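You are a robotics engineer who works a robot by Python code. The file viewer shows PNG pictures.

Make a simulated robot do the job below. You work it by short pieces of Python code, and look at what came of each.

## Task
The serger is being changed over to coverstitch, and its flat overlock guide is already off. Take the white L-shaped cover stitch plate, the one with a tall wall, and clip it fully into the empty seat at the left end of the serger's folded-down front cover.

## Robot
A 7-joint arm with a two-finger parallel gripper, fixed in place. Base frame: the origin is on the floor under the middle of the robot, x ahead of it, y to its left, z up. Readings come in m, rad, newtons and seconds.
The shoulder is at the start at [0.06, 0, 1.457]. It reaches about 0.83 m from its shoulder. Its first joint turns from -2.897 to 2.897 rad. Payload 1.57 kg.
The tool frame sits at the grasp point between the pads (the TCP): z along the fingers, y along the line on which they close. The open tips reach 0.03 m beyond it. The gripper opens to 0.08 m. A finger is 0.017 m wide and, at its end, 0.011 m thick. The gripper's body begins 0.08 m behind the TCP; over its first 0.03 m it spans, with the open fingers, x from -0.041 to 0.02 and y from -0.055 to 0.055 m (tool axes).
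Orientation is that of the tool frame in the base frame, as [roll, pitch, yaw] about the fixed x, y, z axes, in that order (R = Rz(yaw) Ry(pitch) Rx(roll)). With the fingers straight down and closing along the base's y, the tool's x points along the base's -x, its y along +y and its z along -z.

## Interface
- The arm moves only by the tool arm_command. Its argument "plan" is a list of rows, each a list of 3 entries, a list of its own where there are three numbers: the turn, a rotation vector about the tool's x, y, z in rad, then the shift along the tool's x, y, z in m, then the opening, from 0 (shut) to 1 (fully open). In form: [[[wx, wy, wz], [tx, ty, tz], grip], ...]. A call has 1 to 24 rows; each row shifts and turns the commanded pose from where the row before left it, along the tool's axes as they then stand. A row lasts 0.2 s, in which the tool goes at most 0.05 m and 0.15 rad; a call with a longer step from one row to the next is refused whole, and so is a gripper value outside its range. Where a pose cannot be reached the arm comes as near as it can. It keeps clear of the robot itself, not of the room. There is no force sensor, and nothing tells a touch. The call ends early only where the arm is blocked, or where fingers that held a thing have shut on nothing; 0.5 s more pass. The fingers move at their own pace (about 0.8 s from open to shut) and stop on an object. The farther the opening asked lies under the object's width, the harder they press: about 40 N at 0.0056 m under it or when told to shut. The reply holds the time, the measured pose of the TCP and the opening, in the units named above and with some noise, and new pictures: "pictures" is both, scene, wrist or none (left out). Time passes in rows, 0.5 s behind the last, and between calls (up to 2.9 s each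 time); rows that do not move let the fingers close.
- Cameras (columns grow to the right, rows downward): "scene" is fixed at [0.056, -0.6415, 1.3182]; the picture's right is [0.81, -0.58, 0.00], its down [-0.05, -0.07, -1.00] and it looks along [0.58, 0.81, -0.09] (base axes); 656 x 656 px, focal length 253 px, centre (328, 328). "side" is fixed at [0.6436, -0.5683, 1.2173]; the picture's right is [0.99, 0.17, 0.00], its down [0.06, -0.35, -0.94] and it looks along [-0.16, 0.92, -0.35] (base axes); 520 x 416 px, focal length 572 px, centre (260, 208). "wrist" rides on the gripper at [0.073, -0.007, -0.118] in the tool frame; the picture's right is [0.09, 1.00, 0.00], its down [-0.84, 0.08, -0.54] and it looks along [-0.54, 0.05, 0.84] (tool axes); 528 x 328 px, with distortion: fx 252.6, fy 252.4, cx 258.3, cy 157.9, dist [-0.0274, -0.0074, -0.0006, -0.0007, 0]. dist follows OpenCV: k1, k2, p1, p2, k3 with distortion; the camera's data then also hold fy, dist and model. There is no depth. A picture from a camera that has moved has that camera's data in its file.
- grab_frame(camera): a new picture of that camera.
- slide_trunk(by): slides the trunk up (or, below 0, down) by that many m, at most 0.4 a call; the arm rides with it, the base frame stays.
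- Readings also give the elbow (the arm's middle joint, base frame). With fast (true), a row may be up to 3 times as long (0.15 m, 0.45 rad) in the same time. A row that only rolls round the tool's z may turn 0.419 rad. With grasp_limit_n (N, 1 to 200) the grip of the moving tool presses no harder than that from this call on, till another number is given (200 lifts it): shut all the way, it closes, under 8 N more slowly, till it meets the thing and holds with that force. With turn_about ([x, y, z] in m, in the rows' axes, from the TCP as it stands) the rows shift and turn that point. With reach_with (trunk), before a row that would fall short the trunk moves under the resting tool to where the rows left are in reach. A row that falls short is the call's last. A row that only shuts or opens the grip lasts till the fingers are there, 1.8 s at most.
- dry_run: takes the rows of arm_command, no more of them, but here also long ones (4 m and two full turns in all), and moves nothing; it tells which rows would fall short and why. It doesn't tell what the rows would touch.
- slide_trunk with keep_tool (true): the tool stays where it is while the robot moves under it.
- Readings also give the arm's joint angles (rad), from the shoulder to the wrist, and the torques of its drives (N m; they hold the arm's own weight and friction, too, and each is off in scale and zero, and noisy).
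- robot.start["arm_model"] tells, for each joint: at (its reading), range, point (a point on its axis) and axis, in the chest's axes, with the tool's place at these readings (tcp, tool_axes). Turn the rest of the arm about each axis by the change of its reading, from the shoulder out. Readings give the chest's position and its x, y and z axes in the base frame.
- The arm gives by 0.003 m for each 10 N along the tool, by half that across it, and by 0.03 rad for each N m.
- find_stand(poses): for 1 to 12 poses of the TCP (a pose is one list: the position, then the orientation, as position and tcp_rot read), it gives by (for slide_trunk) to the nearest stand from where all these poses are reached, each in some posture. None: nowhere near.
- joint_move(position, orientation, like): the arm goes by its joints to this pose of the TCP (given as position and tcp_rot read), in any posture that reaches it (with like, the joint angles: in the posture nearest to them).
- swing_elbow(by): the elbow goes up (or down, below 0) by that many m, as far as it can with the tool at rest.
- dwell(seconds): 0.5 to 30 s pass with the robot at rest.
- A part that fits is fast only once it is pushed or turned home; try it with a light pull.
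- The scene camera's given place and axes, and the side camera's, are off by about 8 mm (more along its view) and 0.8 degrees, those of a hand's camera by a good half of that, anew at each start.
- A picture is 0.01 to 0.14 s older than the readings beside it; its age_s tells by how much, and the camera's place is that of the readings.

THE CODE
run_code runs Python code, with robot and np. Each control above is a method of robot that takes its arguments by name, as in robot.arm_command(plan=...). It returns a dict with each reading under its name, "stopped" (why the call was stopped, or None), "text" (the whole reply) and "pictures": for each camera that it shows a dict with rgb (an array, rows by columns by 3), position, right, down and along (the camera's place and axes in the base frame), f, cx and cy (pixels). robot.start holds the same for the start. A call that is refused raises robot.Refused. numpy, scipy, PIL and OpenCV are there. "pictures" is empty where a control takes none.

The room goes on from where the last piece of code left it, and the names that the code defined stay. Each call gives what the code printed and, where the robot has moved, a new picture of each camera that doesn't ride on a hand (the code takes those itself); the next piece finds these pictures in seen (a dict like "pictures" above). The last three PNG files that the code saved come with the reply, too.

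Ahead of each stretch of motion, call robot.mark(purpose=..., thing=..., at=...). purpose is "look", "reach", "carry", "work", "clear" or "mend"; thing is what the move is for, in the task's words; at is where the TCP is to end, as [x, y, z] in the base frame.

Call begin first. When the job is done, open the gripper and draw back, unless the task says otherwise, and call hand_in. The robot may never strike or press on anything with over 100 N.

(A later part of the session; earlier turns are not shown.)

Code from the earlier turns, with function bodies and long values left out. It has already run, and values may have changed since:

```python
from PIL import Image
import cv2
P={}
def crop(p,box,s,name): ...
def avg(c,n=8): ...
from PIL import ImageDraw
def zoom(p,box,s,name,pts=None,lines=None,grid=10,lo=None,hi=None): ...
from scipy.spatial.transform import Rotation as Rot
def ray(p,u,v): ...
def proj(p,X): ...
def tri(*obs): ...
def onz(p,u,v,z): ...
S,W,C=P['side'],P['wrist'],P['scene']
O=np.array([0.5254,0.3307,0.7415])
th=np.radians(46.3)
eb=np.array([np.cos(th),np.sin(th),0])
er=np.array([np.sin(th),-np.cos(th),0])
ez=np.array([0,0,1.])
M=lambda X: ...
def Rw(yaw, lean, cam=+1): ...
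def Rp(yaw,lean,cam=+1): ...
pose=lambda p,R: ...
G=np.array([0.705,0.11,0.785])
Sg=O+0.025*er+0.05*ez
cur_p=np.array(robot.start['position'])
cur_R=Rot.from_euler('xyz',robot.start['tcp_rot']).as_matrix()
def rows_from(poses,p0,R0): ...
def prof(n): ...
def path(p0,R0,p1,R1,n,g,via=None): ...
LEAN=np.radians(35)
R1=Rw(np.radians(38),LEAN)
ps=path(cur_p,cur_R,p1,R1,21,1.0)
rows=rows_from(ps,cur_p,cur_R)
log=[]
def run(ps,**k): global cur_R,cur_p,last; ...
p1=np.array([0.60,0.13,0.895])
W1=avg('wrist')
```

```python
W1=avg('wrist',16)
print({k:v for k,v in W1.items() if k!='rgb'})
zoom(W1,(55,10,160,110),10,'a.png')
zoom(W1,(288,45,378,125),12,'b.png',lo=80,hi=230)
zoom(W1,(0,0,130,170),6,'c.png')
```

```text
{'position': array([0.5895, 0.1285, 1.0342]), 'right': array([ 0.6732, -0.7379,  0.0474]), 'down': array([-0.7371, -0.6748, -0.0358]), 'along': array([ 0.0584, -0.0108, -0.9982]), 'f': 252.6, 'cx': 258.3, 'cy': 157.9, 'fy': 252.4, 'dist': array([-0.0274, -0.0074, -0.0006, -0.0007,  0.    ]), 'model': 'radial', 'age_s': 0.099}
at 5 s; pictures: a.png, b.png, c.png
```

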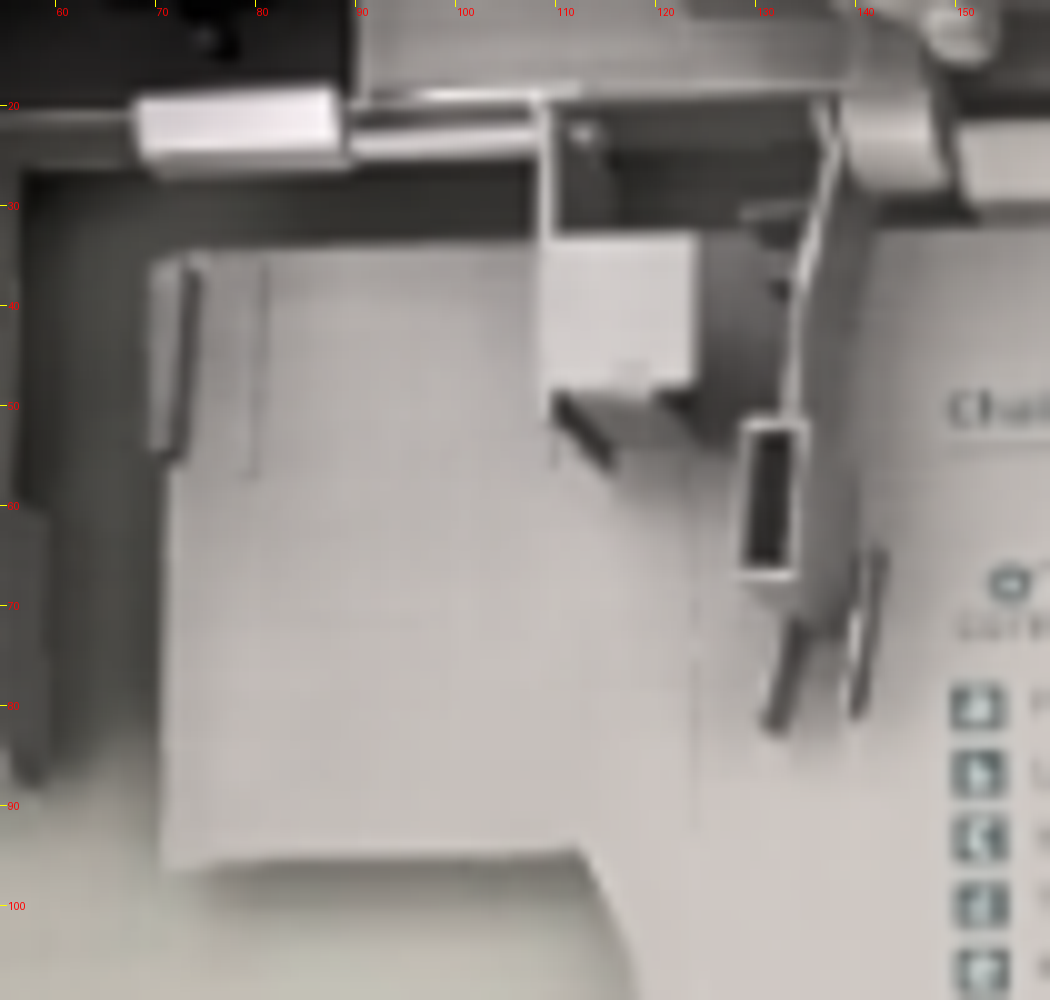

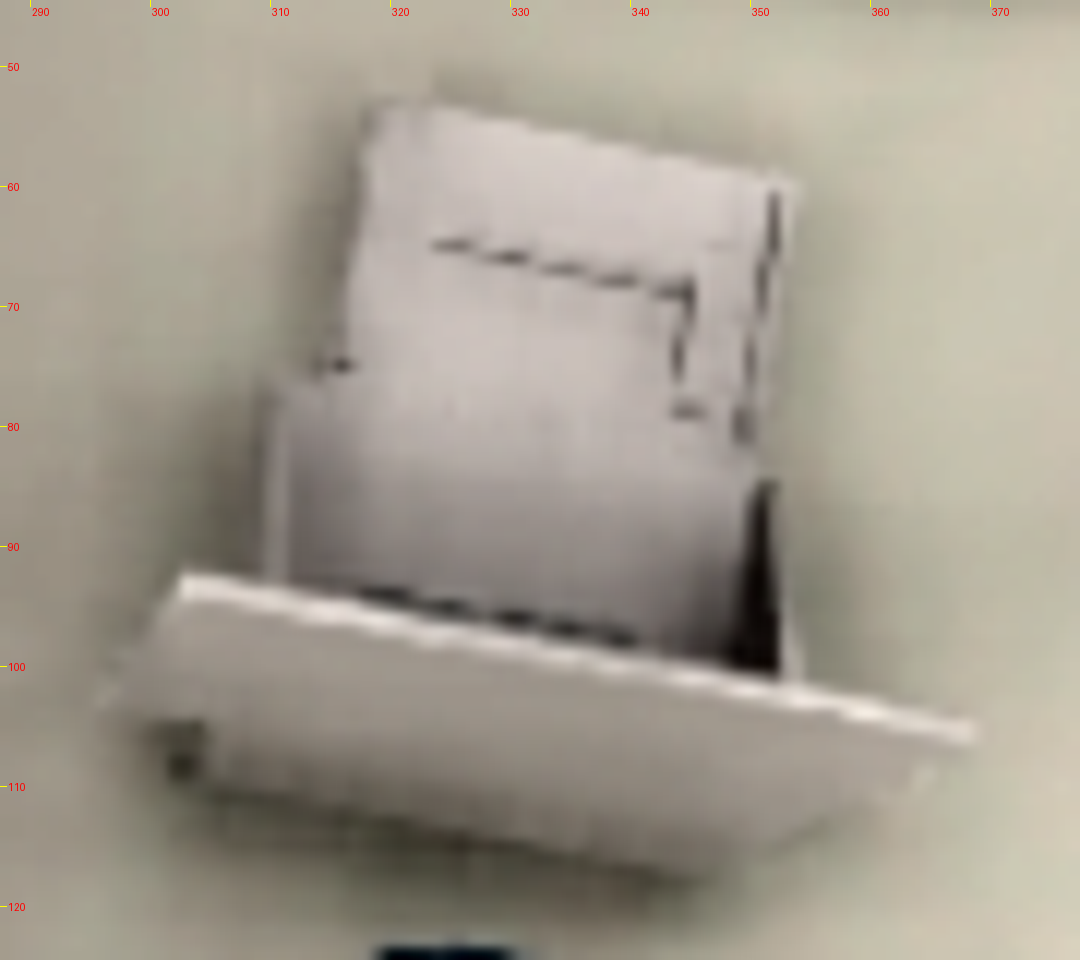

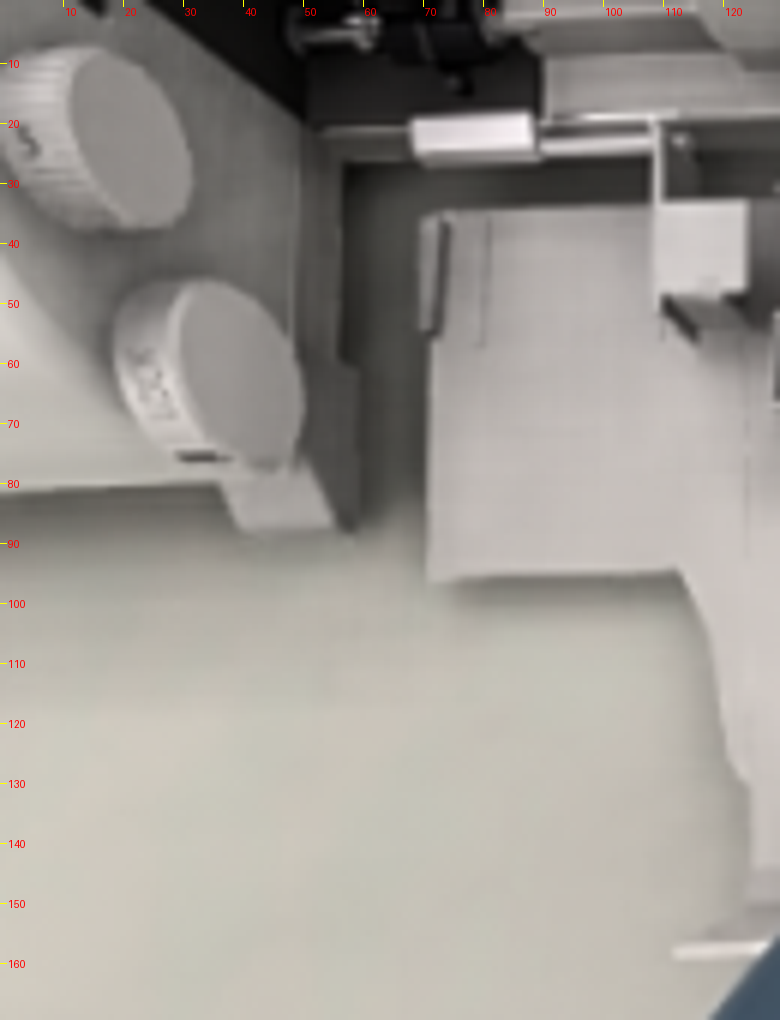

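```python
seat_obs={
'notch':[(S,296.5,289),(W,460,153.5),(W1,112.3,94.3)],
'FL':[(S,281.5,278),(W,484.5,141),(W1,70.6,96.2)],
'lipL':[(S,267,288.5),(W,451.5,139.5),(W1,111.8,158.3)],
'block':[(S,326.5,274.5),(W,467,179),(W1,116.3,40.5)],
'knob':[(S,289,255),(W,506.5,158.5),(W1,39.7,61.8)],
'knob2':[(S,302,238.5),(W1,21.3,22.3)],
'railback':[(S,312,267),(W,493,165),(W1,71.5,35.5)],
'railfront':[(S,301.5,270),(W1,70.5,54.5)],
}
for n,o in seat_obs.items():
    X,e=tri(*o); print(n,X,M(X),e)
pl_obs={
'topL':[(S,378,320),(W1,302.5,93.2)],
'topR':[(S,406.5,345.5),(W,337.5,226),(W1,368.7,105.8)],
'botR':[(S,403,380.3),(W,331,207.5),(W1,346,118)],
'botL':[(S,379.5,358),(W1,304,110)],
'tipR':[(S,444.5,365),(W1,354,59.5)],
'tipL':[(S,425,348),(W1,318.5,52.7)],
'stepL':[(S,376.5,341),(W1,295,103)],
'gusR':[(S,428,371.5),(W1,351.5,84.5)],
}
PX={}
for n,o in pl_obs.items():
    X,e=tri(*o); PX[n]=X; print(n,X,e)
d=PX['topR']-PX['topL']; print(np.linalg.norm(d),np.degrees(np.arctan2(d[1],d[0]))+90)
ph=np.arctan2(d[1],d[0])+np.pi/2
pb=np.array([np.cos(ph),np.sin(ph),0]); pr=np.array([np.sin(ph),-np.cos(ph),0])
for n,X in PX.items(): print(n,np.round(1000*np.array([(X-PX['botR'])@pr,(X-PX['botR'])@pb,(X-PX['botR'])[2]]),1))
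for q in [(70.6,96.2),(112.3,94.3),(72,56),(74,36),(79.8,57),(81,35),(109.8,56),(115.5,56.5),(124,90),(123.5,55),(132,83)]:
    print(q,M(onz(W1,*q,0.742)))
```

```text
notch [0.5532 0.2945 0.7439] [45.1 -7.   2.4] [array([-2.3, -0.5]), array([ 1.7, -0.2]), array([ 5.5, -1.8])]
FL [0.5214 0.3258 0.7466] [ 0.5 -6.3  5.1] [array([-3.1, -0.9]), array([1.5, 0.1]), array([ 6.5, -2.5])]
lipL [0.5112 0.2315 0.7755] [ 58.3 -81.5  34. ] [array([-3. , -0.9]), array([1.7, 0. ]), array([ 6.7, -2.9])]
block [0.6012 0.3252 0.7594] [58.6 48.4 17.9] [array([-2.5, -0.1]), array([ 1.3, -0.2]), array([ 4.9, -2.5])]
knob [0.5334 0.3474 0.7836] [-5.7 17.6 42.1] [array([-1.9, -1.5]), array([ 1. , -0.6]), array([ 6.7, -1.7])]
knob2 [0.5521 0.3735 0.8038] [-10.3  49.3  62.3] [array([-2.6, -0.6]), array([ 4.2, -3.3])]
railback [0.5714 0.3758 0.747 ] [ 2.1 64.4  5.5] [array([-2.7, -0.4]), array([ 1.2, -0.1]), array([ 5.3, -2.4])]
railfront [0.5534 0.3646 0.745 ] [-3.2 43.9  3.5] [array([-2.7, -0.4]), array([ 3.3, -3. ])]
topL [0.6843 0.1373 0.7901] [array([-2.4,  0.8]), array([ 2. , -3.1])]
topR [0.7204 0.0784 0.7916] [array([-1.5,  1.1]), array([ 0.8, -0.4]), array([ 3.2, -1.9])]
botR [0.7195 0.0781 0.7377] [array([-2.3,  1.2]), array([ 0.9, -0.6]), array([ 3.7, -2.4])]
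botL [0.6898 0.1241 0.7377] [array([-2.4,  0.6]), array([ 1.7, -2.4])]
tipR [0.7779 0.1205 0.7389] [array([-1.8,  0.9]), array([ 1.4, -2.1])]
tipL [0.7549 0.1583 0.7378] [array([-2.2,  1.1]), array([ 1.6, -2.7])]
stepL [0.6838 0.1373 0.7558] [array([-3. ,  0.8]), array([ 2.2, -3.3])]
gusR [0.7534 0.1023 0.7383] [array([-2.4,  1.1]), array([ 1.8, -2.7])]
0.06907483528244124 31.50083210868923
topL [-68.9   0.9  52.5]
topR [ 0.2  0.9 53.9]
botR [0. 0. 0.]
botL [-54.6  -1.3  -0. ]
tipR [-5.6 72.   1.2]
tipL [-49.9  72.1   0.1]
stepL [-69.1   0.5  18.2]
gusR [-2.9 41.6  0.7]
(70.6, 96.2) [-10.1  -7.2   0.5]
(112.3, 94.3) [37.9 -8.1  0.5]
(72, 56) [-7.3 40.2  0.5]
(74, 36) [-4.5 64.1  0.5]
(79.8, 57) [ 1.8 38.3  0.5]
(81, 35) [ 3.7 64.7  0.5]
(109.8, 56) [36.6 37.2  0.5]
(115.5, 56.5) [43.2 36.2  0.5]
(124, 90) [51.5 -3.9  0.5]
(123.5, 55) [52.5 37.4  0.5]
(132, 83) [60.9  3.7  0.5]
at 5 s; pictures: none, as the robot has not moved
```

```python
def meas(r): return np.array(r['position']),Rot.from_euler('xyz',r['tcp_rot']).as_matrix()
T0=meas(robot.start); T1=meas(last)
def finger_lines(T,p,w=0.08):
    L=[]
    for s in (-1,1):
        q=np.array([[-.0085,s*w/2,-.08],[-.0085,s*w/2,.03],[.0085,s*w/2,.03],[.0085,s*w/2,-.08]])
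        L.append([tuple(x) for x in proj(p,T[0]+q@T[1].T)])
        q=np.array([[.0085,s*w/2,.03],[.0085,s*(w/2+.011),.03],[.0085,s*(w/2+.011),0]])
        L.append([tuple(x) for x in proj(p,T[0]+q@T[1].T)])
    return L
zoom(W1,(60,100,210,270),6,'a.png',lines=finger_lines(T1,W1),lo=0,hi=160)
zoom(W1,(300,110,450,280),6,'b.png',lines=finger_lines(T1,W1),lo=0,hi=160)
zoom(S,(30,100,160,280),6,'c.png',lines=finger_lines(T0,S),lo=0,hi=160)
for T,p in ((T0,W),(T1,W1)):
    print(T[1].T@(p['position']-T[0]),T[1].T@p['right'],T[1].T@p['down'],T[1].T@p['along'])
```

```text
[ 0.0749 -0.0077 -0.1179] [ 0.094   0.9955 -0.0006] [-0.8366  0.0786 -0.5424] [-0.5399  0.0514  0.8402]
[ 0.0715 -0.0069 -0.1184] [ 0.0931  0.9956 -0.0004] [-0.8368  0.078  -0.5418] [-0.5394  0.0507  0.8405]
at 5 s; pictures: a.png, b.png, c.png
```

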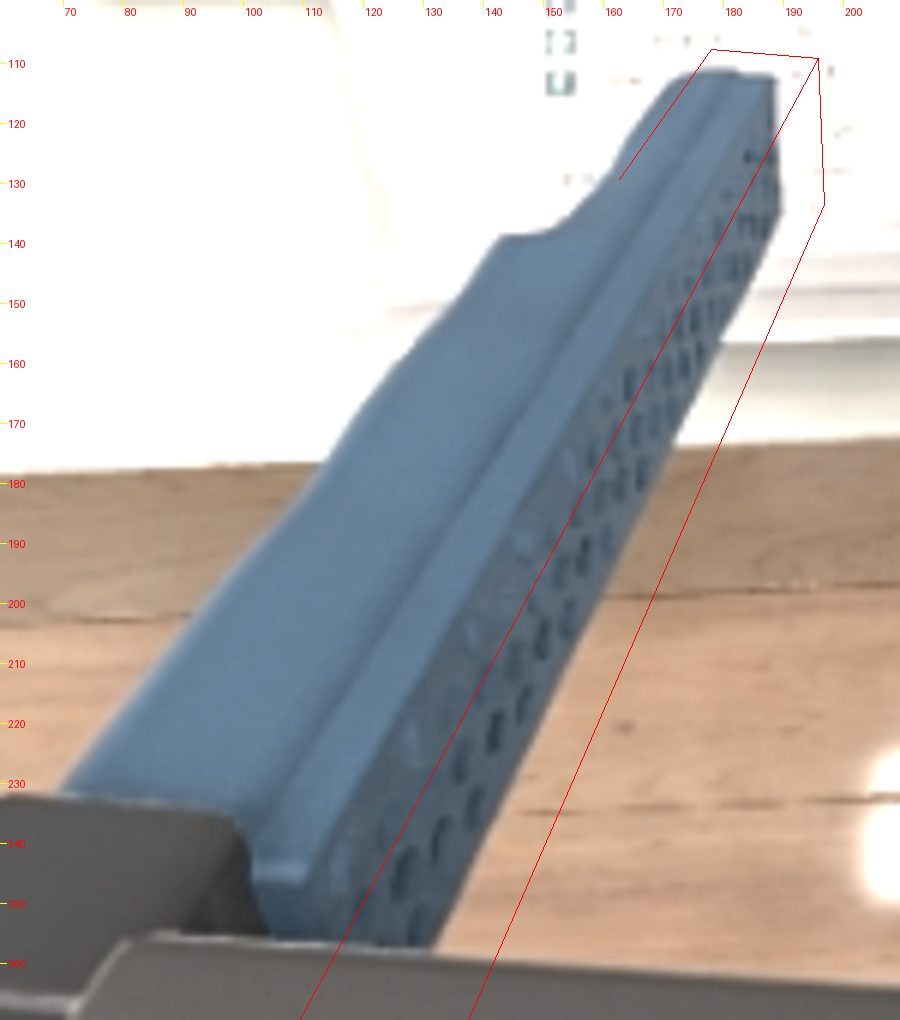

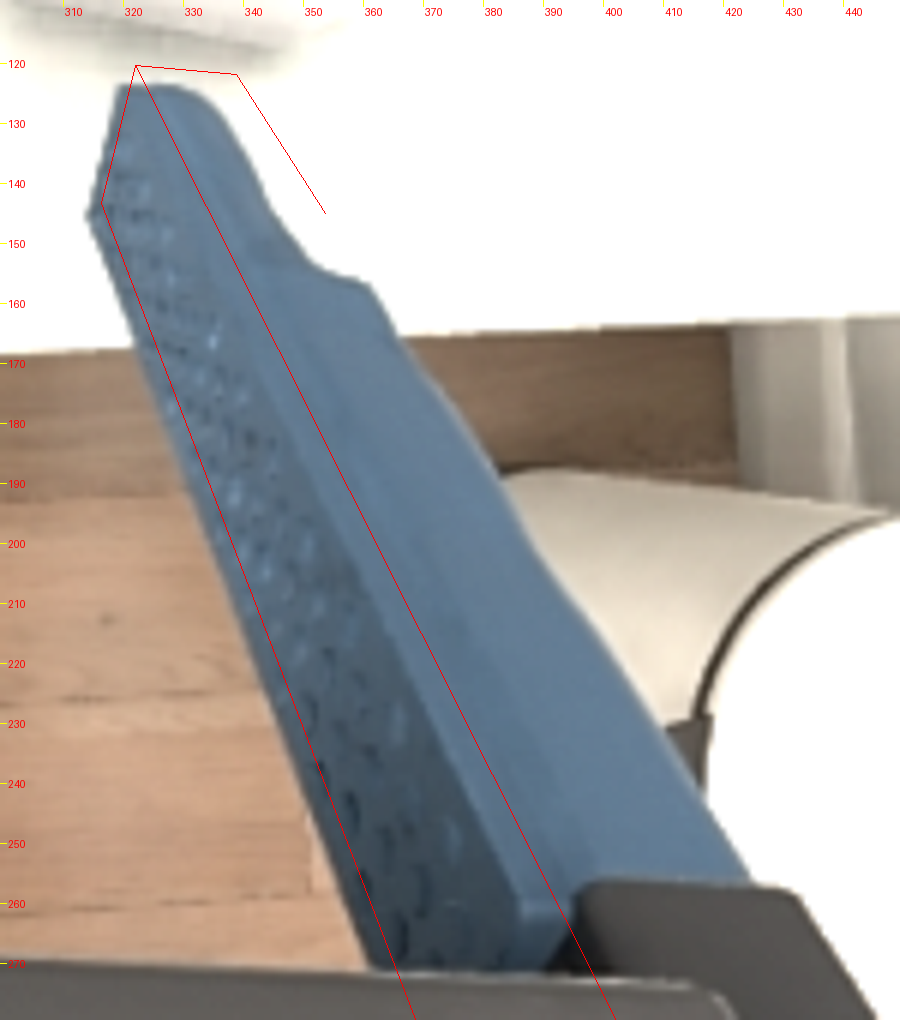

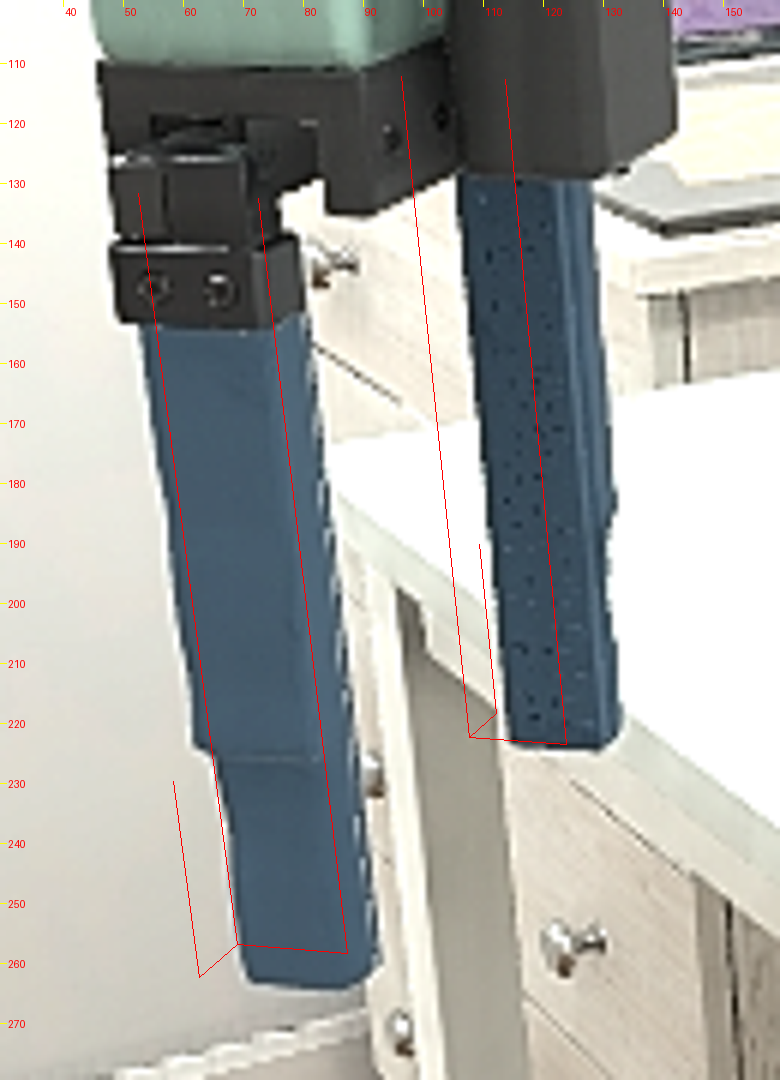

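```python
zoom(W1,(135,15,265,165),7,'a.png')
zoom(S,(290,270,410,350),9,'b.png')
zoom(W,(370,130,470,230),10,'c.png')
```

```text
at 5 s; pictures: a.png, b.png, c.png
```

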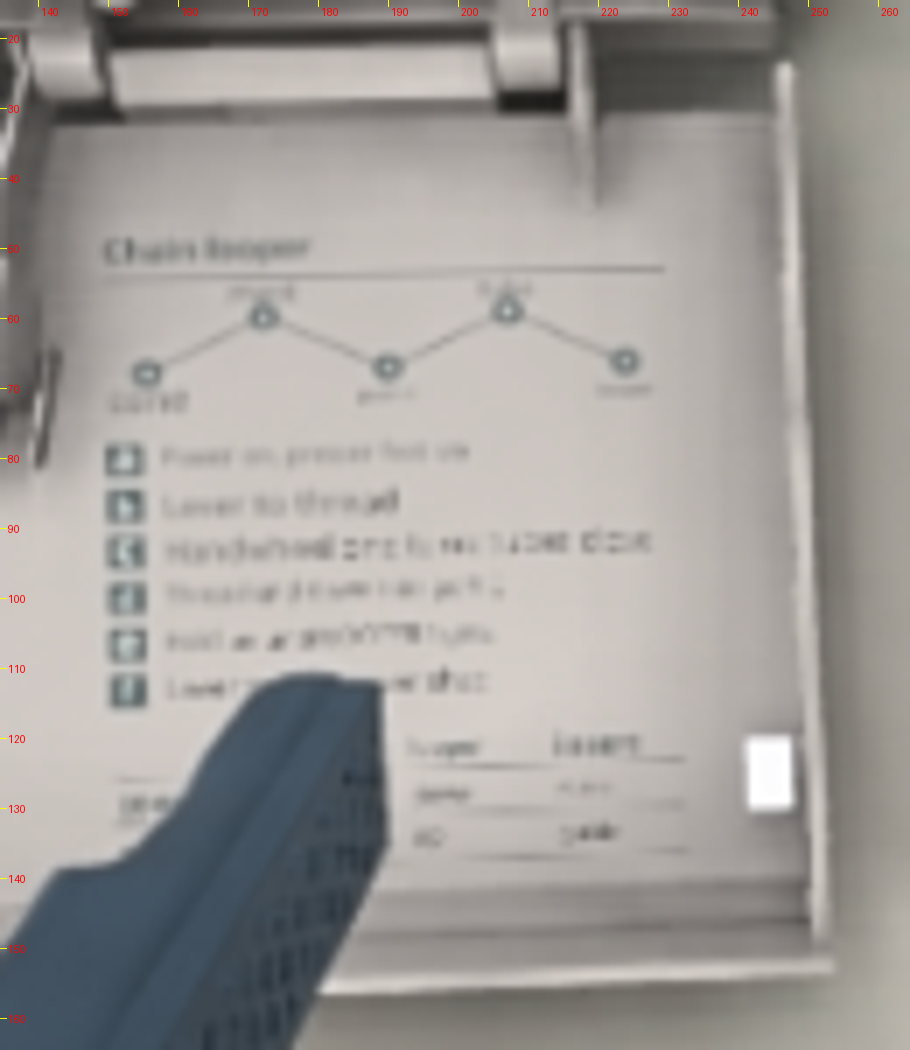

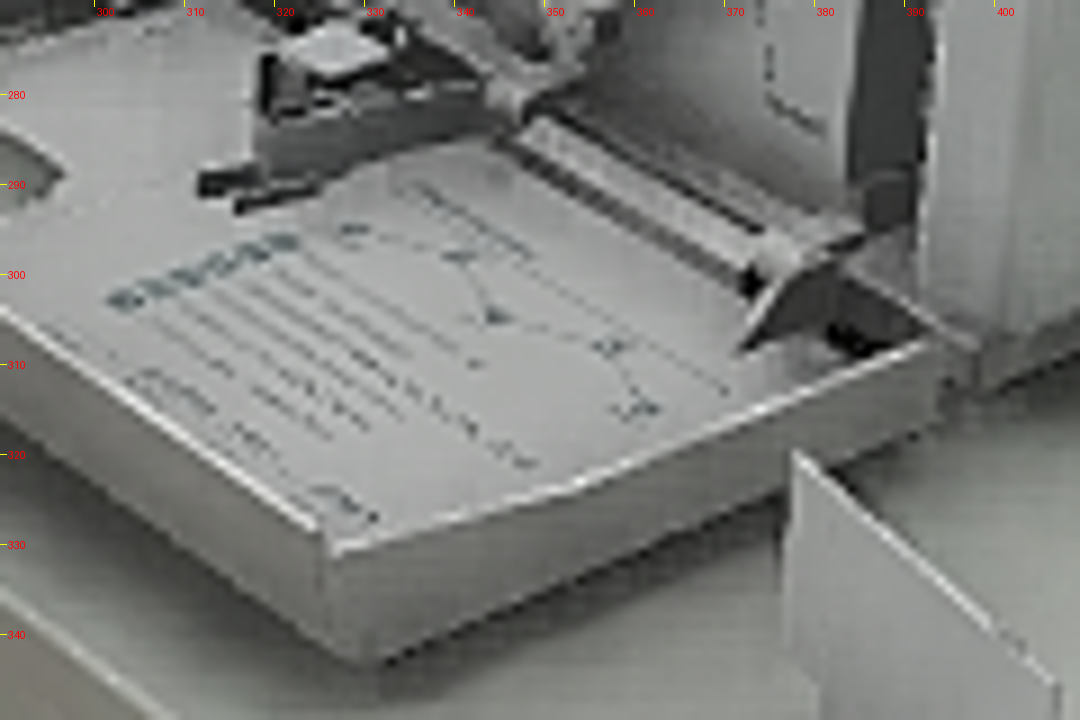

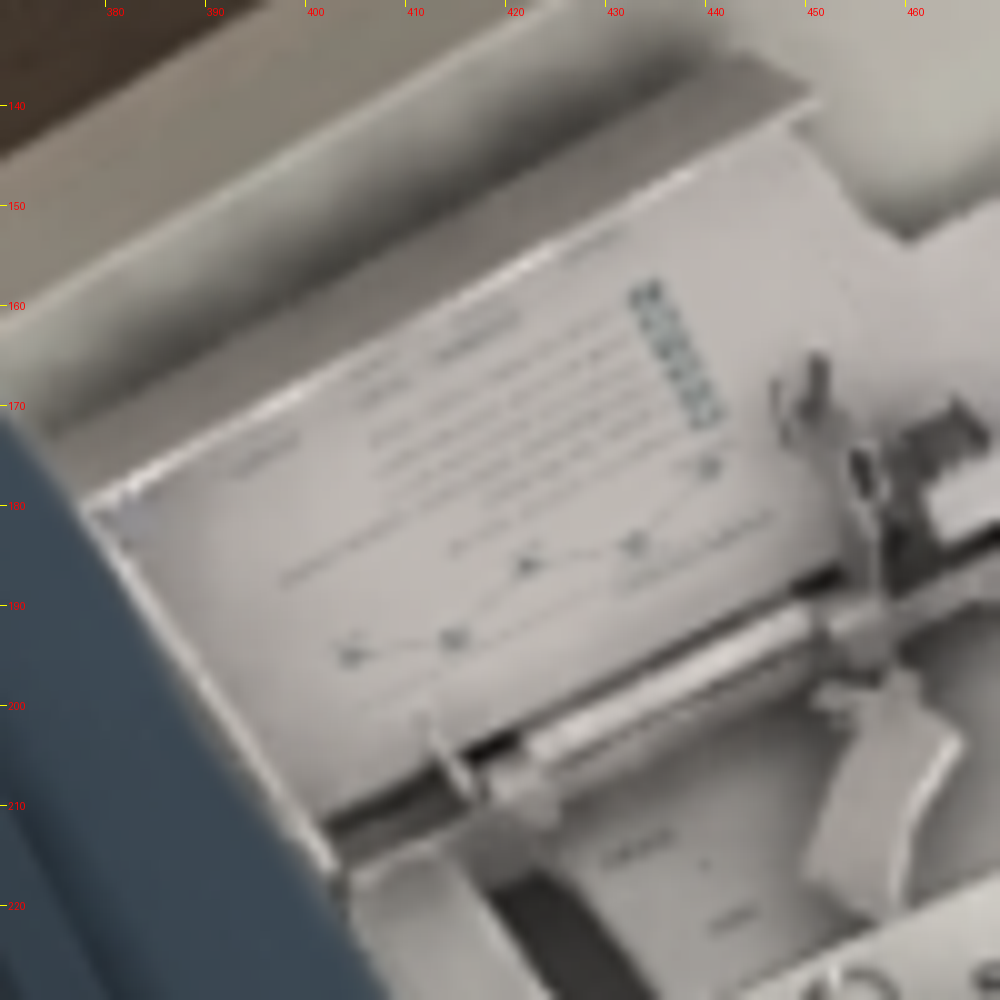

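```python
from scipy.optimize import least_squares
Rc_t=np.c_[[0.0935,0.9956,-0.0005],[-0.8367,0.0783,-0.5421],[-0.5397,0.051,0.8403]]
u_,_,v_=np.linalg.svd(Rc_t); Rc_t=u_@v_; pc_t=np.array([0.073,-0.007,-0.118])
def camR(p):
    u_,_,v_=np.linalg.svd(np.c_[p['right'],p['down'],p['along']]); return u_@v_
def toolof(p):
    R=camR(p)@Rc_t.T; return p['position']-R@pc_t,R
def mk(p,pos,R):
    q=dict(p); q['position']=pos; q['right'],q['down'],q['along']=R.T; return q
def wcorr(p,h,e=np.zeros(6)):
    t,R=toolof(p); t=t+e[:3]; R=Rot.from_rotvec(e[3:]).as_matrix()@R
    q=mk(p,t+R@(pc_t+h[:3]),R@Rot.from_rotvec(h[3:]).as_matrix()@Rc_t); q['T']=(t,R); return q
def fcorr(p,h): return mk(p,p['position']+h[:3],Rot.from_rotvec(h[3:]).as_matrix()@camR(p))
views={'W':W,'W1':W1}
obs={}
nm=lambda p:'S' if p is S else 'W' if p is W else 'W1'
for n,o in {**seat_obs,**pl_obs}.items(): obs[n]={nm(p):(u,v) for p,u,v in o}
obs.update({
'd1':{'S':(328.7,295),'W':(440.4,176.1),'W1':(155.5,67.9)},
'd2':{'S':(340.3,298),'W':(433,184),'W1':(172.1,59.7)},
'd3':{'S':(344.7,304.6),'W':(422.2,186),'W1':(189.9,67.0)},
'd4':{'S':(357.2,307.9),'W':(414.9,193.4),'W1':(207.1,58.8)},
'd5':{'S':(361.3,314.8),'W':(404.6,195.1),'W1':(223.8,66.1)},
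'f':{'S':(303.4,302.9),'W':(434.1,158.9),'W1':(152.8,113.1)},
'lipR':{'S':(325.3,328.8),'W':(377.8,179.8),'W1':(253.6,152.4)},
})
sig={n:0.8 for n in obs}; sig.update({n:0.3 for n in ['d1','d2','d3','d4','d5','f']}); sig.update(railback=1.5,railfront=1.5,botL=1.5)
flat=['d1','d2','d3','d4','d5','f','notch','FL']
side_tips=[('W',(.0085,.04,.03),(114.5,223.5)),('W',(-.0085,.04,.03),(129,224.3)),('W',(-.0085,-.04,.03),(92.8,259.5))]
def BA(verbose=True):
    global V,X3,HE,SC
    names=list(obs); vn=list(views)
    raw=dict(views,S=S)
    X0=[tri(*[(raw[k],*uv) for k,uv in obs[n].items()])[0] for n in names]
    def unpack(x):
        V={k:wcorr(views[k],x[:6],x[14+6*i:20+6*i]) for i,k in enumerate(vn)}; V['S']=fcorr(S,x[6:12])
        return V,dict(zip(names,x[14+6*len(vn):].reshape(-1,3)))
    def res(x):
        V,X=unpack(x); r=[x[:3]/.003,x[3:6]/.006,x[6:9]/.007,x[9:12]/.01,x[12:14]/.0007]
        for i in range(len(vn)): r+= [x[14+6*i:17+6*i]/.0006,x[17+6*i:20+6*i]/.001]
        for k in V:
            ns=[n for n in names if k in obs[n]]
            if ns: r.append(((proj(V[k],np.array([X[n] for n in ns]))-np.array([obs[n][k] for n in ns]))/np.array([sig.get(n,.6) for n in ns])[:,None]).ravel())
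        t,R=V['W1']['T']; g=.04+x[12]; zt=.03+x[13]
        F=lambda q:proj(V['W1'],t+np.array(q)@R.T)
        for sx,sy,tip,on in [(1,-1,(188.6,112),(110.5,246)),(-1,-1,(189.8,135.3),(131.5,257.5)),(1,1,(319,123.5),(386,261)),(-1,1,(314,145.5),(360.5,270.5))]:
            a,b=F([[sx*.0085,sy*g,zt],[sx*.0085,sy*g,-.06]]); r.append((a-tip)/.8)
            d=(b-a)/np.linalg.norm(b-a); e=np.array(on)-a; r.append([(d[0]*e[1]-d[1]*e[0])/.8])
        for k,q,uv in side_tips:
            t,R=V[k]['T']; r.append((proj(V['S'],t+R@np.array(q))[0]-uv)/1.0)
        z=np.array([X[n][2] for n in flat]); r.append((z-z.mean())/.0007)
        r.append((X['topR']-X['botR'])[:2]/.001); r.append([(X['topR']-X['topL'])[2]/.0005])
        return np.concatenate(r)
    s=least_squares(res,np.r_[np.zeros(14+6*len(vn)),np.ravel(X0)],x_scale=.001)
    V,X3=unpack(s.x); HE=s.x[:6]; SC=s.x[6:12]
    sd=np.sqrt(np.diag(np.linalg.inv(s.jac.T@s.jac)))
    print('chi2',2*s.cost,'dof',len(s.fun)-len(s.x)); print('HE',HE,sd[:6]); print('side',SC,s.x[12:14]); print('pose errs',s.x[14:14+6*len(vn)].reshape(-1,6)); print('pt sd',sd[-3:])
    if verbose:
        for n in names: print(n,X3[n],{k:tuple(np.round(proj(V[k],X3[n])[0]-uv,1).tolist()) for k,uv in obs[n].items()})
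BA()
hd=lambda a,b:np.degrees(np.arctan2(*(X3[b]-X3[a])[1::-1]))+90
print(hd('d1','d5'),hd('lipL','lipR'),hd('FL','notch'),hd('topL','topR'))
```

```text
chi2 28.134450685063637 dof 82
HE [-0.001   0.0024  0.0015 -0.0028  0.0035 -0.0024] [0.0008 0.0003 0.0015 0.0015 0.0023 0.0027]
side [-0.0048 -0.0035 -0.0001  0.004   0.0012  0.0023] [ 0.001 -0.   ]
pose errs [[ 0.0001  0.      0.0001  0.      0.0001 -0.0002]
 [-0.0001  0.     -0.0001  0.     -0.0001  0.0002]]
pt sd [0.0009 0.001  0.0022]
notch [0.5508 0.2909 0.7486] {'S': (0.5, -0.5), 'W': (0.4, 0.5), 'W1': (0.0, 0.6)}
FL [0.5188 0.3237 0.7489] {'S': (-0.5, 0.0), 'W': (0.2, 0.0), 'W1': (0.3, -0.2)}
lipL [0.5088 0.2303 0.7772] {'S': (-0.0, -0.1), 'W': (0.4, -0.2), 'W1': (0.3, 0.0)}
block [0.598  0.3207 0.7638] {'S': (-0.2, 0.3), 'W': (-0.2, 0.4), 'W1': (-0.2, -0.1)}
knob [0.5311 0.3454 0.7855] {'S': (0.9, -0.4), 'W': (-0.3, -0.6), 'W1': (-0.2, 0.2)}
knob2 [0.5511 0.3624 0.8106] {'S': (0.5, 0.1), 'W1': (-0.2, 0.2)}
railback [0.5685 0.3714 0.7508] {'S': (-0.4, 0.3), 'W': (-0.3, 0.3), 'W1': (-0.2, -0.2)}
railfront [0.5522 0.3553 0.7518] {'S': (0.3, 0.1), 'W1': (-0.1, 0.2)}
topL [0.6807 0.1345 0.7951] {'S': (0.2, -0.1), 'W1': (-0.1, 0.1)}
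topR [0.716  0.0785 0.7951] {'S': (0.4, -0.2), 'W': (-0.0, 0.4), 'W1': (-0.4, 0.6)}
botR [0.7157 0.0784 0.7407] {'S': (-0.0, 0.2), 'W': (0.0, -0.0), 'W1': (0.1, -0.3)}
botL [0.6866 0.1216 0.7425] {'S': (0.5, -0.1), 'W1': (-0.2, 0.3)}
tipR [0.7733 0.1182 0.7442] {'S': (0.3, -0.2), 'W1': (-0.1, 0.2)}
tipL [0.7502 0.1549 0.7437] {'S': (-0.2, 0.1), 'W1': (0.1, -0.2)}
stepL [0.6803 0.1345 0.7607] {'S': (-0.4, 0.1), 'W1': (0.2, -0.2)}
gusR [0.7493 0.1004 0.7431] {'S': (-0.1, 0.1), 'W1': (0.1, -0.1)}
d1 [0.6055 0.2771 0.7487] {'S': (0.0, 0.1), 'W': (0.1, 0.2), 'W1': (-0.0, 0.1)}
d2 [0.6251 0.27   0.7491] {'S': (0.1, -0.0), 'W': (-0.1, -0.2), 'W1': (-0.0, -0.0)}
d3 [0.6327 0.2498 0.7489] {'S': (-0.1, -0.0), 'W': (-0.0, -0.0), 'W1': (0.0, -0.1)}
d4 [0.6529 0.2422 0.7492] {'S': (-0.0, 0.0), 'W': (-0.2, -0.2), 'W1': (-0.0, -0.1)}
d5 [0.6596 0.2227 0.7489] {'S': (0.0, -0.0), 'W': (0.1, -0.1), 'W1': (0.1, 0.0)}
f [0.5664 0.2437 0.7488] {'S': (-0.1, 0.0), 'W': (0.1, 0.1), 'W1': (0.1, -0.0)}
lipR [0.6081 0.1314 0.7749] {'S': (-0.4, -0.0), 'W': (-0.9, 0.5), 'W1': (-0.4, -0.2)}
44.84440094314132 45.12430996376456 44.290390158909375 32.24795606103254
at 5 s; pictures: none, as the robot has not moved
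```

```python
def frame(o,deg):
    a=np.radians(deg); return np.array(o,float),np.c_[[np.sin(a),-np.cos(a),0],[np.cos(a),np.sin(a),0],[0,0,1]]
FS=frame(X3['FL'],44.9); FP=frame(X3['botR'],32.3)
loc=lambda F,X:np.round(1000*(X-F[0])@F[1],1)
glob=lambda F,q:F[0]+np.array(q,float)/1000@F[1].T
def ortho(p,F,xr,yr,h,s,name,lo=0,hi=255,lines=None):
    xs=np.arange(xr[0],xr[1],1/s); ys=np.arange(yr[1],yr[0],-1/s)
    gx,gy=np.meshgrid(xs,ys); uv=proj(p,glob(F,np.c_[gx.ravel(),gy.ravel(),np.full(gx.size,h)])).reshape(*gx.shape,2).astype(np.float32)
    a=cv2.remap(p['rgb'].astype(np.float32),uv[...,0],uv[...,1],cv2.INTER_CUBIC)
    im=Image.fromarray(np.clip((a-lo)*255/(hi-lo),0,255).astype(np.uint8)); d=ImageDraw.Draw(im)
    for x in range(-200,200,10):
        d.text(((x-xr[0])*s+2,2),str(x),fill=(255,0,0))
        for y in range(-200,200,10):
            X,Y=(x-xr[0])*s,(yr[1]-y)*s; d.ellipse([X-1,Y-1,X+1,Y+1],fill=(0,160,255))
    for y in range(-200,200,10): d.text((2,(yr[1]-y)*s-5),str(y),fill=(255,0,0))
    for l in lines or []: d.line([((x-xr[0])*s,(yr[1]-y)*s) for x,y in l],fill=(255,0,0))
    im.save(name)
for n in seat_obs: print(n,loc(FS,X3[n]))
for n in pl_obs: print(n,loc(FP,X3[n]))
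def onpl(p,F,axis,val,u,v):
    o,d=ray(p,u,v); n=F[1][:,axis]; return loc(F,o+d*((F[0]-o)@n+val/1000)/(d@n))
print('knob rim',[onpl(V['W1'],FS,0,loc(FS,X3['knob'])[0],*q) for q in [(34,46),(45,77.5),(29.3,56),(50,66)]])
print('knob rim S',[onpl(V['S'],FS,0,loc(FS,X3['knob'])[0],*q) for q in [(283,256),(296.5,253),(289,262.7),(291,246.7)]])
ortho(V['W1'],FS,(-20,90),(-15,90),0,9,'a.png',60,230)
ortho(V['W1'],FP,(-75,20),(-10,85),2.5,10,'b.png',60,230)
ortho(V['S'],FP,(-75,20),(-10,85),2.5,10,'c.png',30,200)
```

```text
notch [45.9 -0.5 -0.3]
FL [0. 0. 0.]
lipL [ 59.2 -73.   28.3]
block [58.1 54.  14.8]
knob [-6.7 24.  36.6]
knob2 [-4.6 50.2 61.7]
railback [ 1.3 68.9  1.9]
railfront [ 1.2 46.   2.9]
topL [-66.1   0.4  54.4]
topR [ 0.1  0.4 54.4]
botR [0. 0. 0.]
botL [-52.   -1.5   1.8]
tipR [-2.8 70.   3.5]
tipL [-46.2  70.    3. ]
stepL [-66.3   0.1  20. ]
gusR [-0.6 40.2  2.3]
knob rim [array([-6.7, 36.8, 43.7]), array([-6.7, 11. , 29.1]), array([-6.7, 24.7, 48.9]), array([-6.7, 25.5, 22.6])]
knob rim S [array([-6.7,  8.7, 37.9]), array([-6.7, 39.1, 35.6]), array([-6.7, 22.4, 21. ]), array([-6.7, 26.2, 51.3])]
at 5 s; pictures: a.png, b.png, c.png
```

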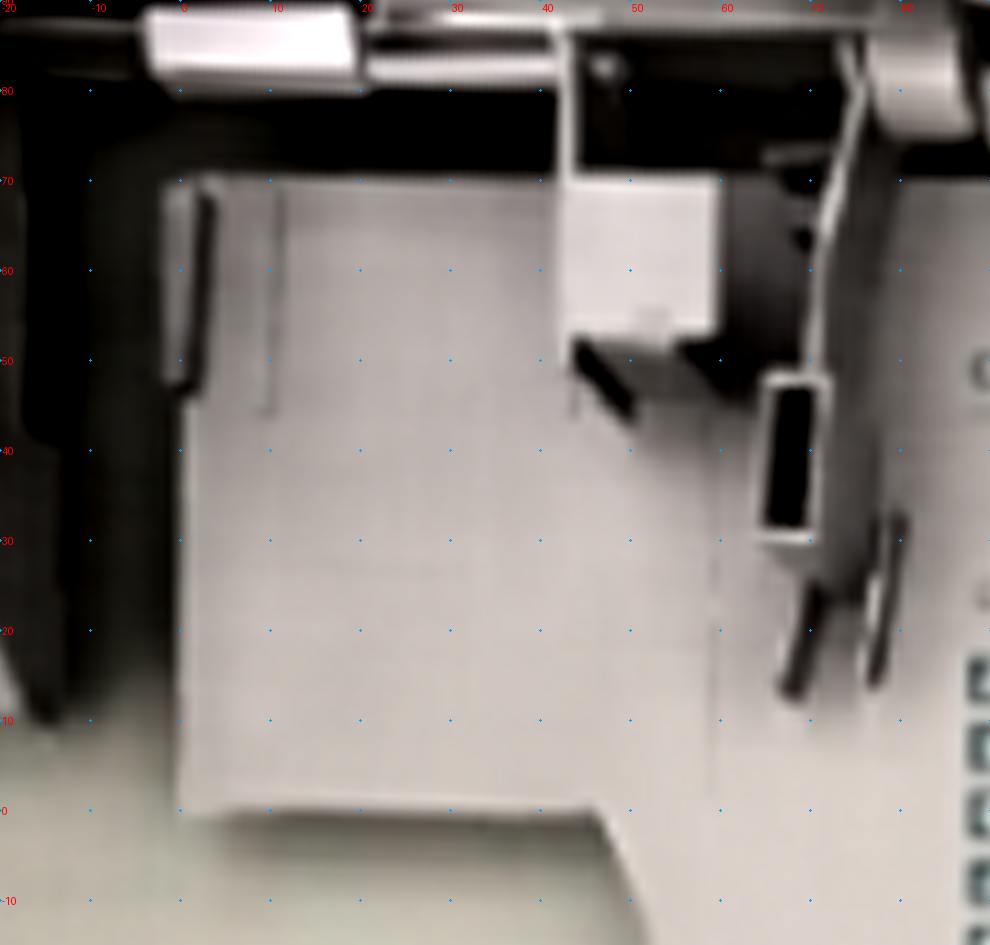

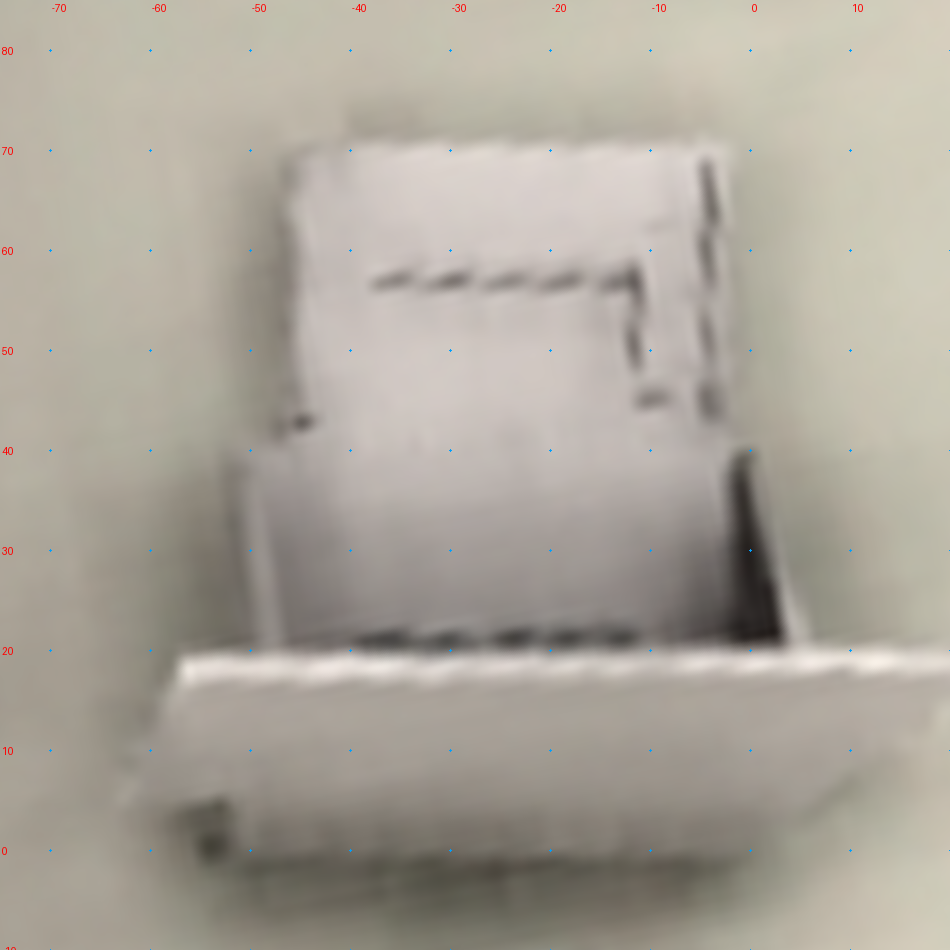

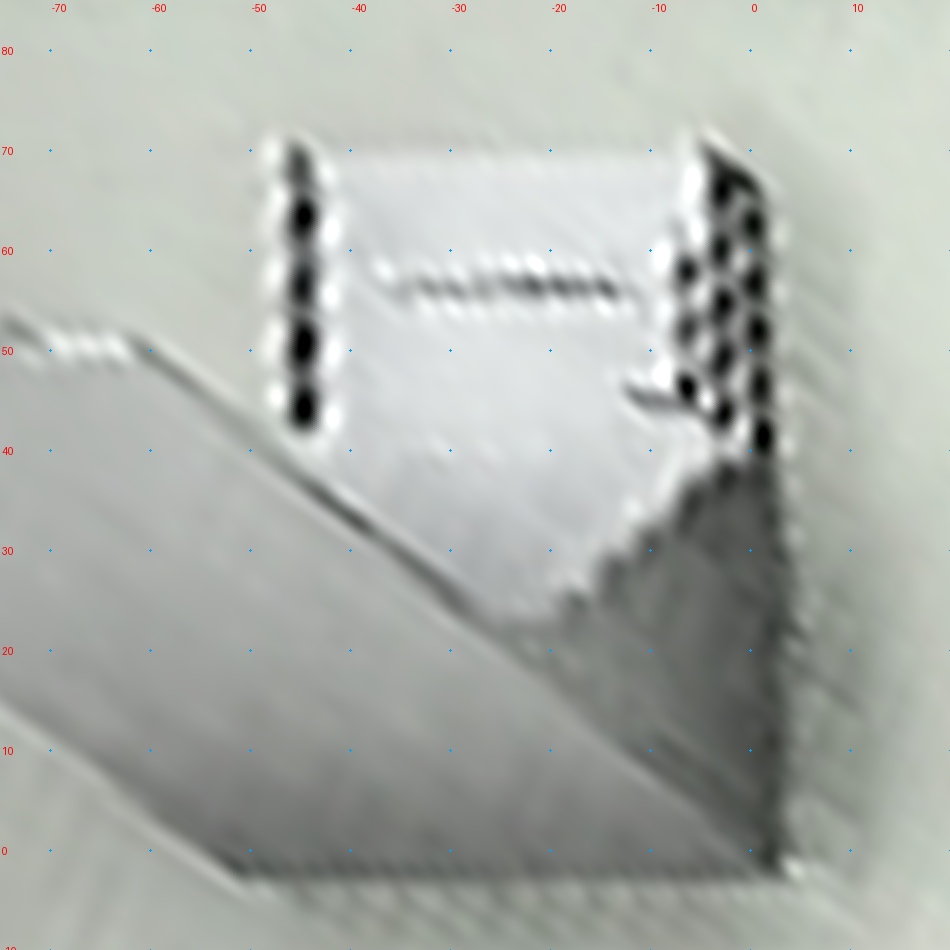

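```python
LEAN=np.radians(55)
Rg=Rw(np.radians(32.4),LEAN)
pg=glob(FP,(-33.1,1,44))-0.025*Rg[:,2]
robot.mark(purpose='reach',thing='white L-shaped cover stitch plate',at=list(map(float,pg)))
r=robot.slide_trunk(by=-0.28,keep_tool=True); print(r['text'])
w=robot.grab_frame(camera='wrist')['pictures']['wrist']; t,R=toolof(w)
print(1000*(t-cur_p),np.degrees(Rot.from_matrix(R@cur_R.T).as_rotvec()))
t_,R_=toolof(W1); print(1000*(t_-cur_p),np.degrees(Rot.from_matrix(R_@cur_R.T).as_rotvec()))
ppre=pg-0.03*Rg[:,2]
ps=path(cur_p,cur_R,ppre,Rg,8,1.0)
print(robot.dry_run(plan=rows_from(ps+[(pg,Rg,1)],cur_p,cur_R))['text'])
Rs=Rw(np.radians(44.9),LEAN); pseat=glob(FS,(18,1,44))-0.025*Rs[:,2]
print(robot.dry_run(plan=rows_from([(pg,Rg,1),(pg+0.05*ez,Rg,1),(pseat+0.05*ez-0.04*FS[1][:,1],Rs,1),(pseat-0.04*FS[1][:,1],Rs,1),(pseat,Rs,1)],cur_p,cur_R))['text'])
```

```text
clock: 9.2
position: [0.5997, 0.1302, 0.8959]
tcp_rot: [-3.136, -0.612, 0.664]
gripper_width: 0.08
joint angles: [-0.52, 0.59, 0.557, 1.648, 0.082, -1.679, 2.475]
joint torques: [-0.43, 10.03, -1.41, 4.2, 0.43, 0.49, 0.02]
elbow: [0.2334, 0.0806, 0.9427]
trunk travel left (down, up): [-0.552, 0.438]
chest position: [0.0018, 0.0004, 1.1787]
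chest axes: [[1.0, 0.0, 0.0], [0.0, 1.0, 0.0], [0.0, 0.0, 1.0]]
[ 0.2883 -0.0612  1.5352] [ 0.208   0.1794 -0.0107]
[-0.5981 -1.4899  0.6217] [ 0.2786  0.2565 -0.0072]
every row is in reach
every row is in reach
at 9 s; pictures: scene, side
```

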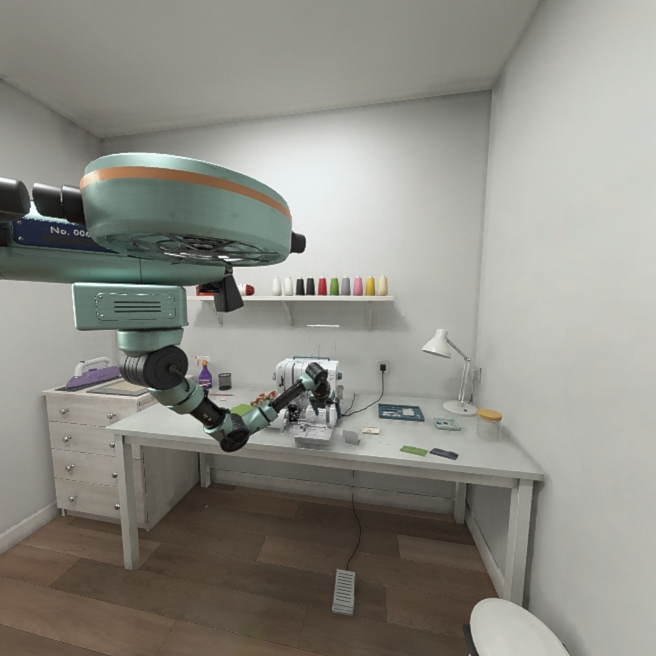

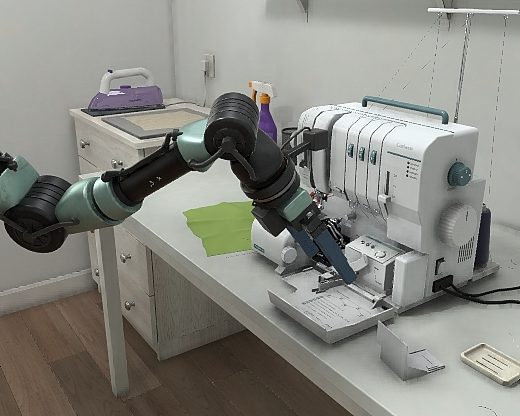

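```python
W1b=avg('wrist',16)
def track(pa,pb,uv,r=6,s=8):
    A=cv2.cvtColor(pa['rgb'],cv2.COLOR_RGB2GRAY);B=cv2.cvtColor(pb['rgb'],cv2.COLOR_RGB2GRAY)
    q,st,e=cv2.calcOpticalFlowPyrLK(A,B,np.float32([[uv]]),None,winSize=(2*r+1,2*r+1),maxLevel=1); return q[0,0]
for n in ['d1','d3','d5','notch','topL','topR','block']:
    q=track(W1,W1b,obs[n]['W1']); print(n,q-obs[n]['W1'],proj(wcorr(W1b,HE),X3[n])[0]-proj(wcorr(W1,HE),X3[n])[0])
r=run(ps)
W2=avg('wrist',16); S2=avg('side')
t,R=toolof(W2); print(1000*(t-cur_p),np.degrees(Rot.from_matrix(R@cur_R.T).as_rotvec()))
c=wcorr(W2,HE)
zoom(W2,(0,0,528,328),2,'a.png',grid=50,pts=proj(c,np.array(list(X3.values()))))
zoom(W2,(190,60,330,185),8,'b.png',pts=proj(c,np.array([X3[n] for n in pl_obs])))
```

```text
d1 [-0.3635 -0.2161] [0.3585 1.685 ]
d3 [ 0.2231 -0.2301] [0.2955 1.7047]
d5 [ 19.5725 -22.7033] [0.2154 1.7201]
notch [-0.0833 -0.0361] [0.4208 1.6208]
topL [ 0.4333 -0.1132] [0.0554 1.9777]
topR [-5.0047 -1.2328] [-0.2531  1.9201]
block [ 0.1553 -0.315 ] [0.4488 1.7948]
clock: 11.0
position: [0.6598, 0.0801, 0.8166]
tcp_rot: [-3.139, -0.959, 0.565]
gripper_width: 0.08
joint angles: [-0.436, 0.478, 0.7, 1.37, 0.435, -1.105, 2.196]
joint torques: [-0.75, 9.68, -1.43, 5.43, 0.65, 0.48, 0.04]
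elbow: [0.2097, 0.0509, 0.9225]
joints allow a turn about the tool's z of: [2.094, -5.585]
trunk travel left (down, up): [-0.552, 0.438]
chest position: [0.0019, 0.0004, 1.1788]
chest axes: [[1.0, 0.0, -0.0001], [0.0, 1.0, 0.0001], [0.0001, -0.0001, 1.0]]
stopped None err mm [-0.9751 -2.6712  0.3076] deg [0.0434 0.0907 0.0938]
[-1.7639 -1.8472  0.7227] [0.0931 0.1646 0.0802]
at 11 s; pictures: scene, side, a.png, b.png
```

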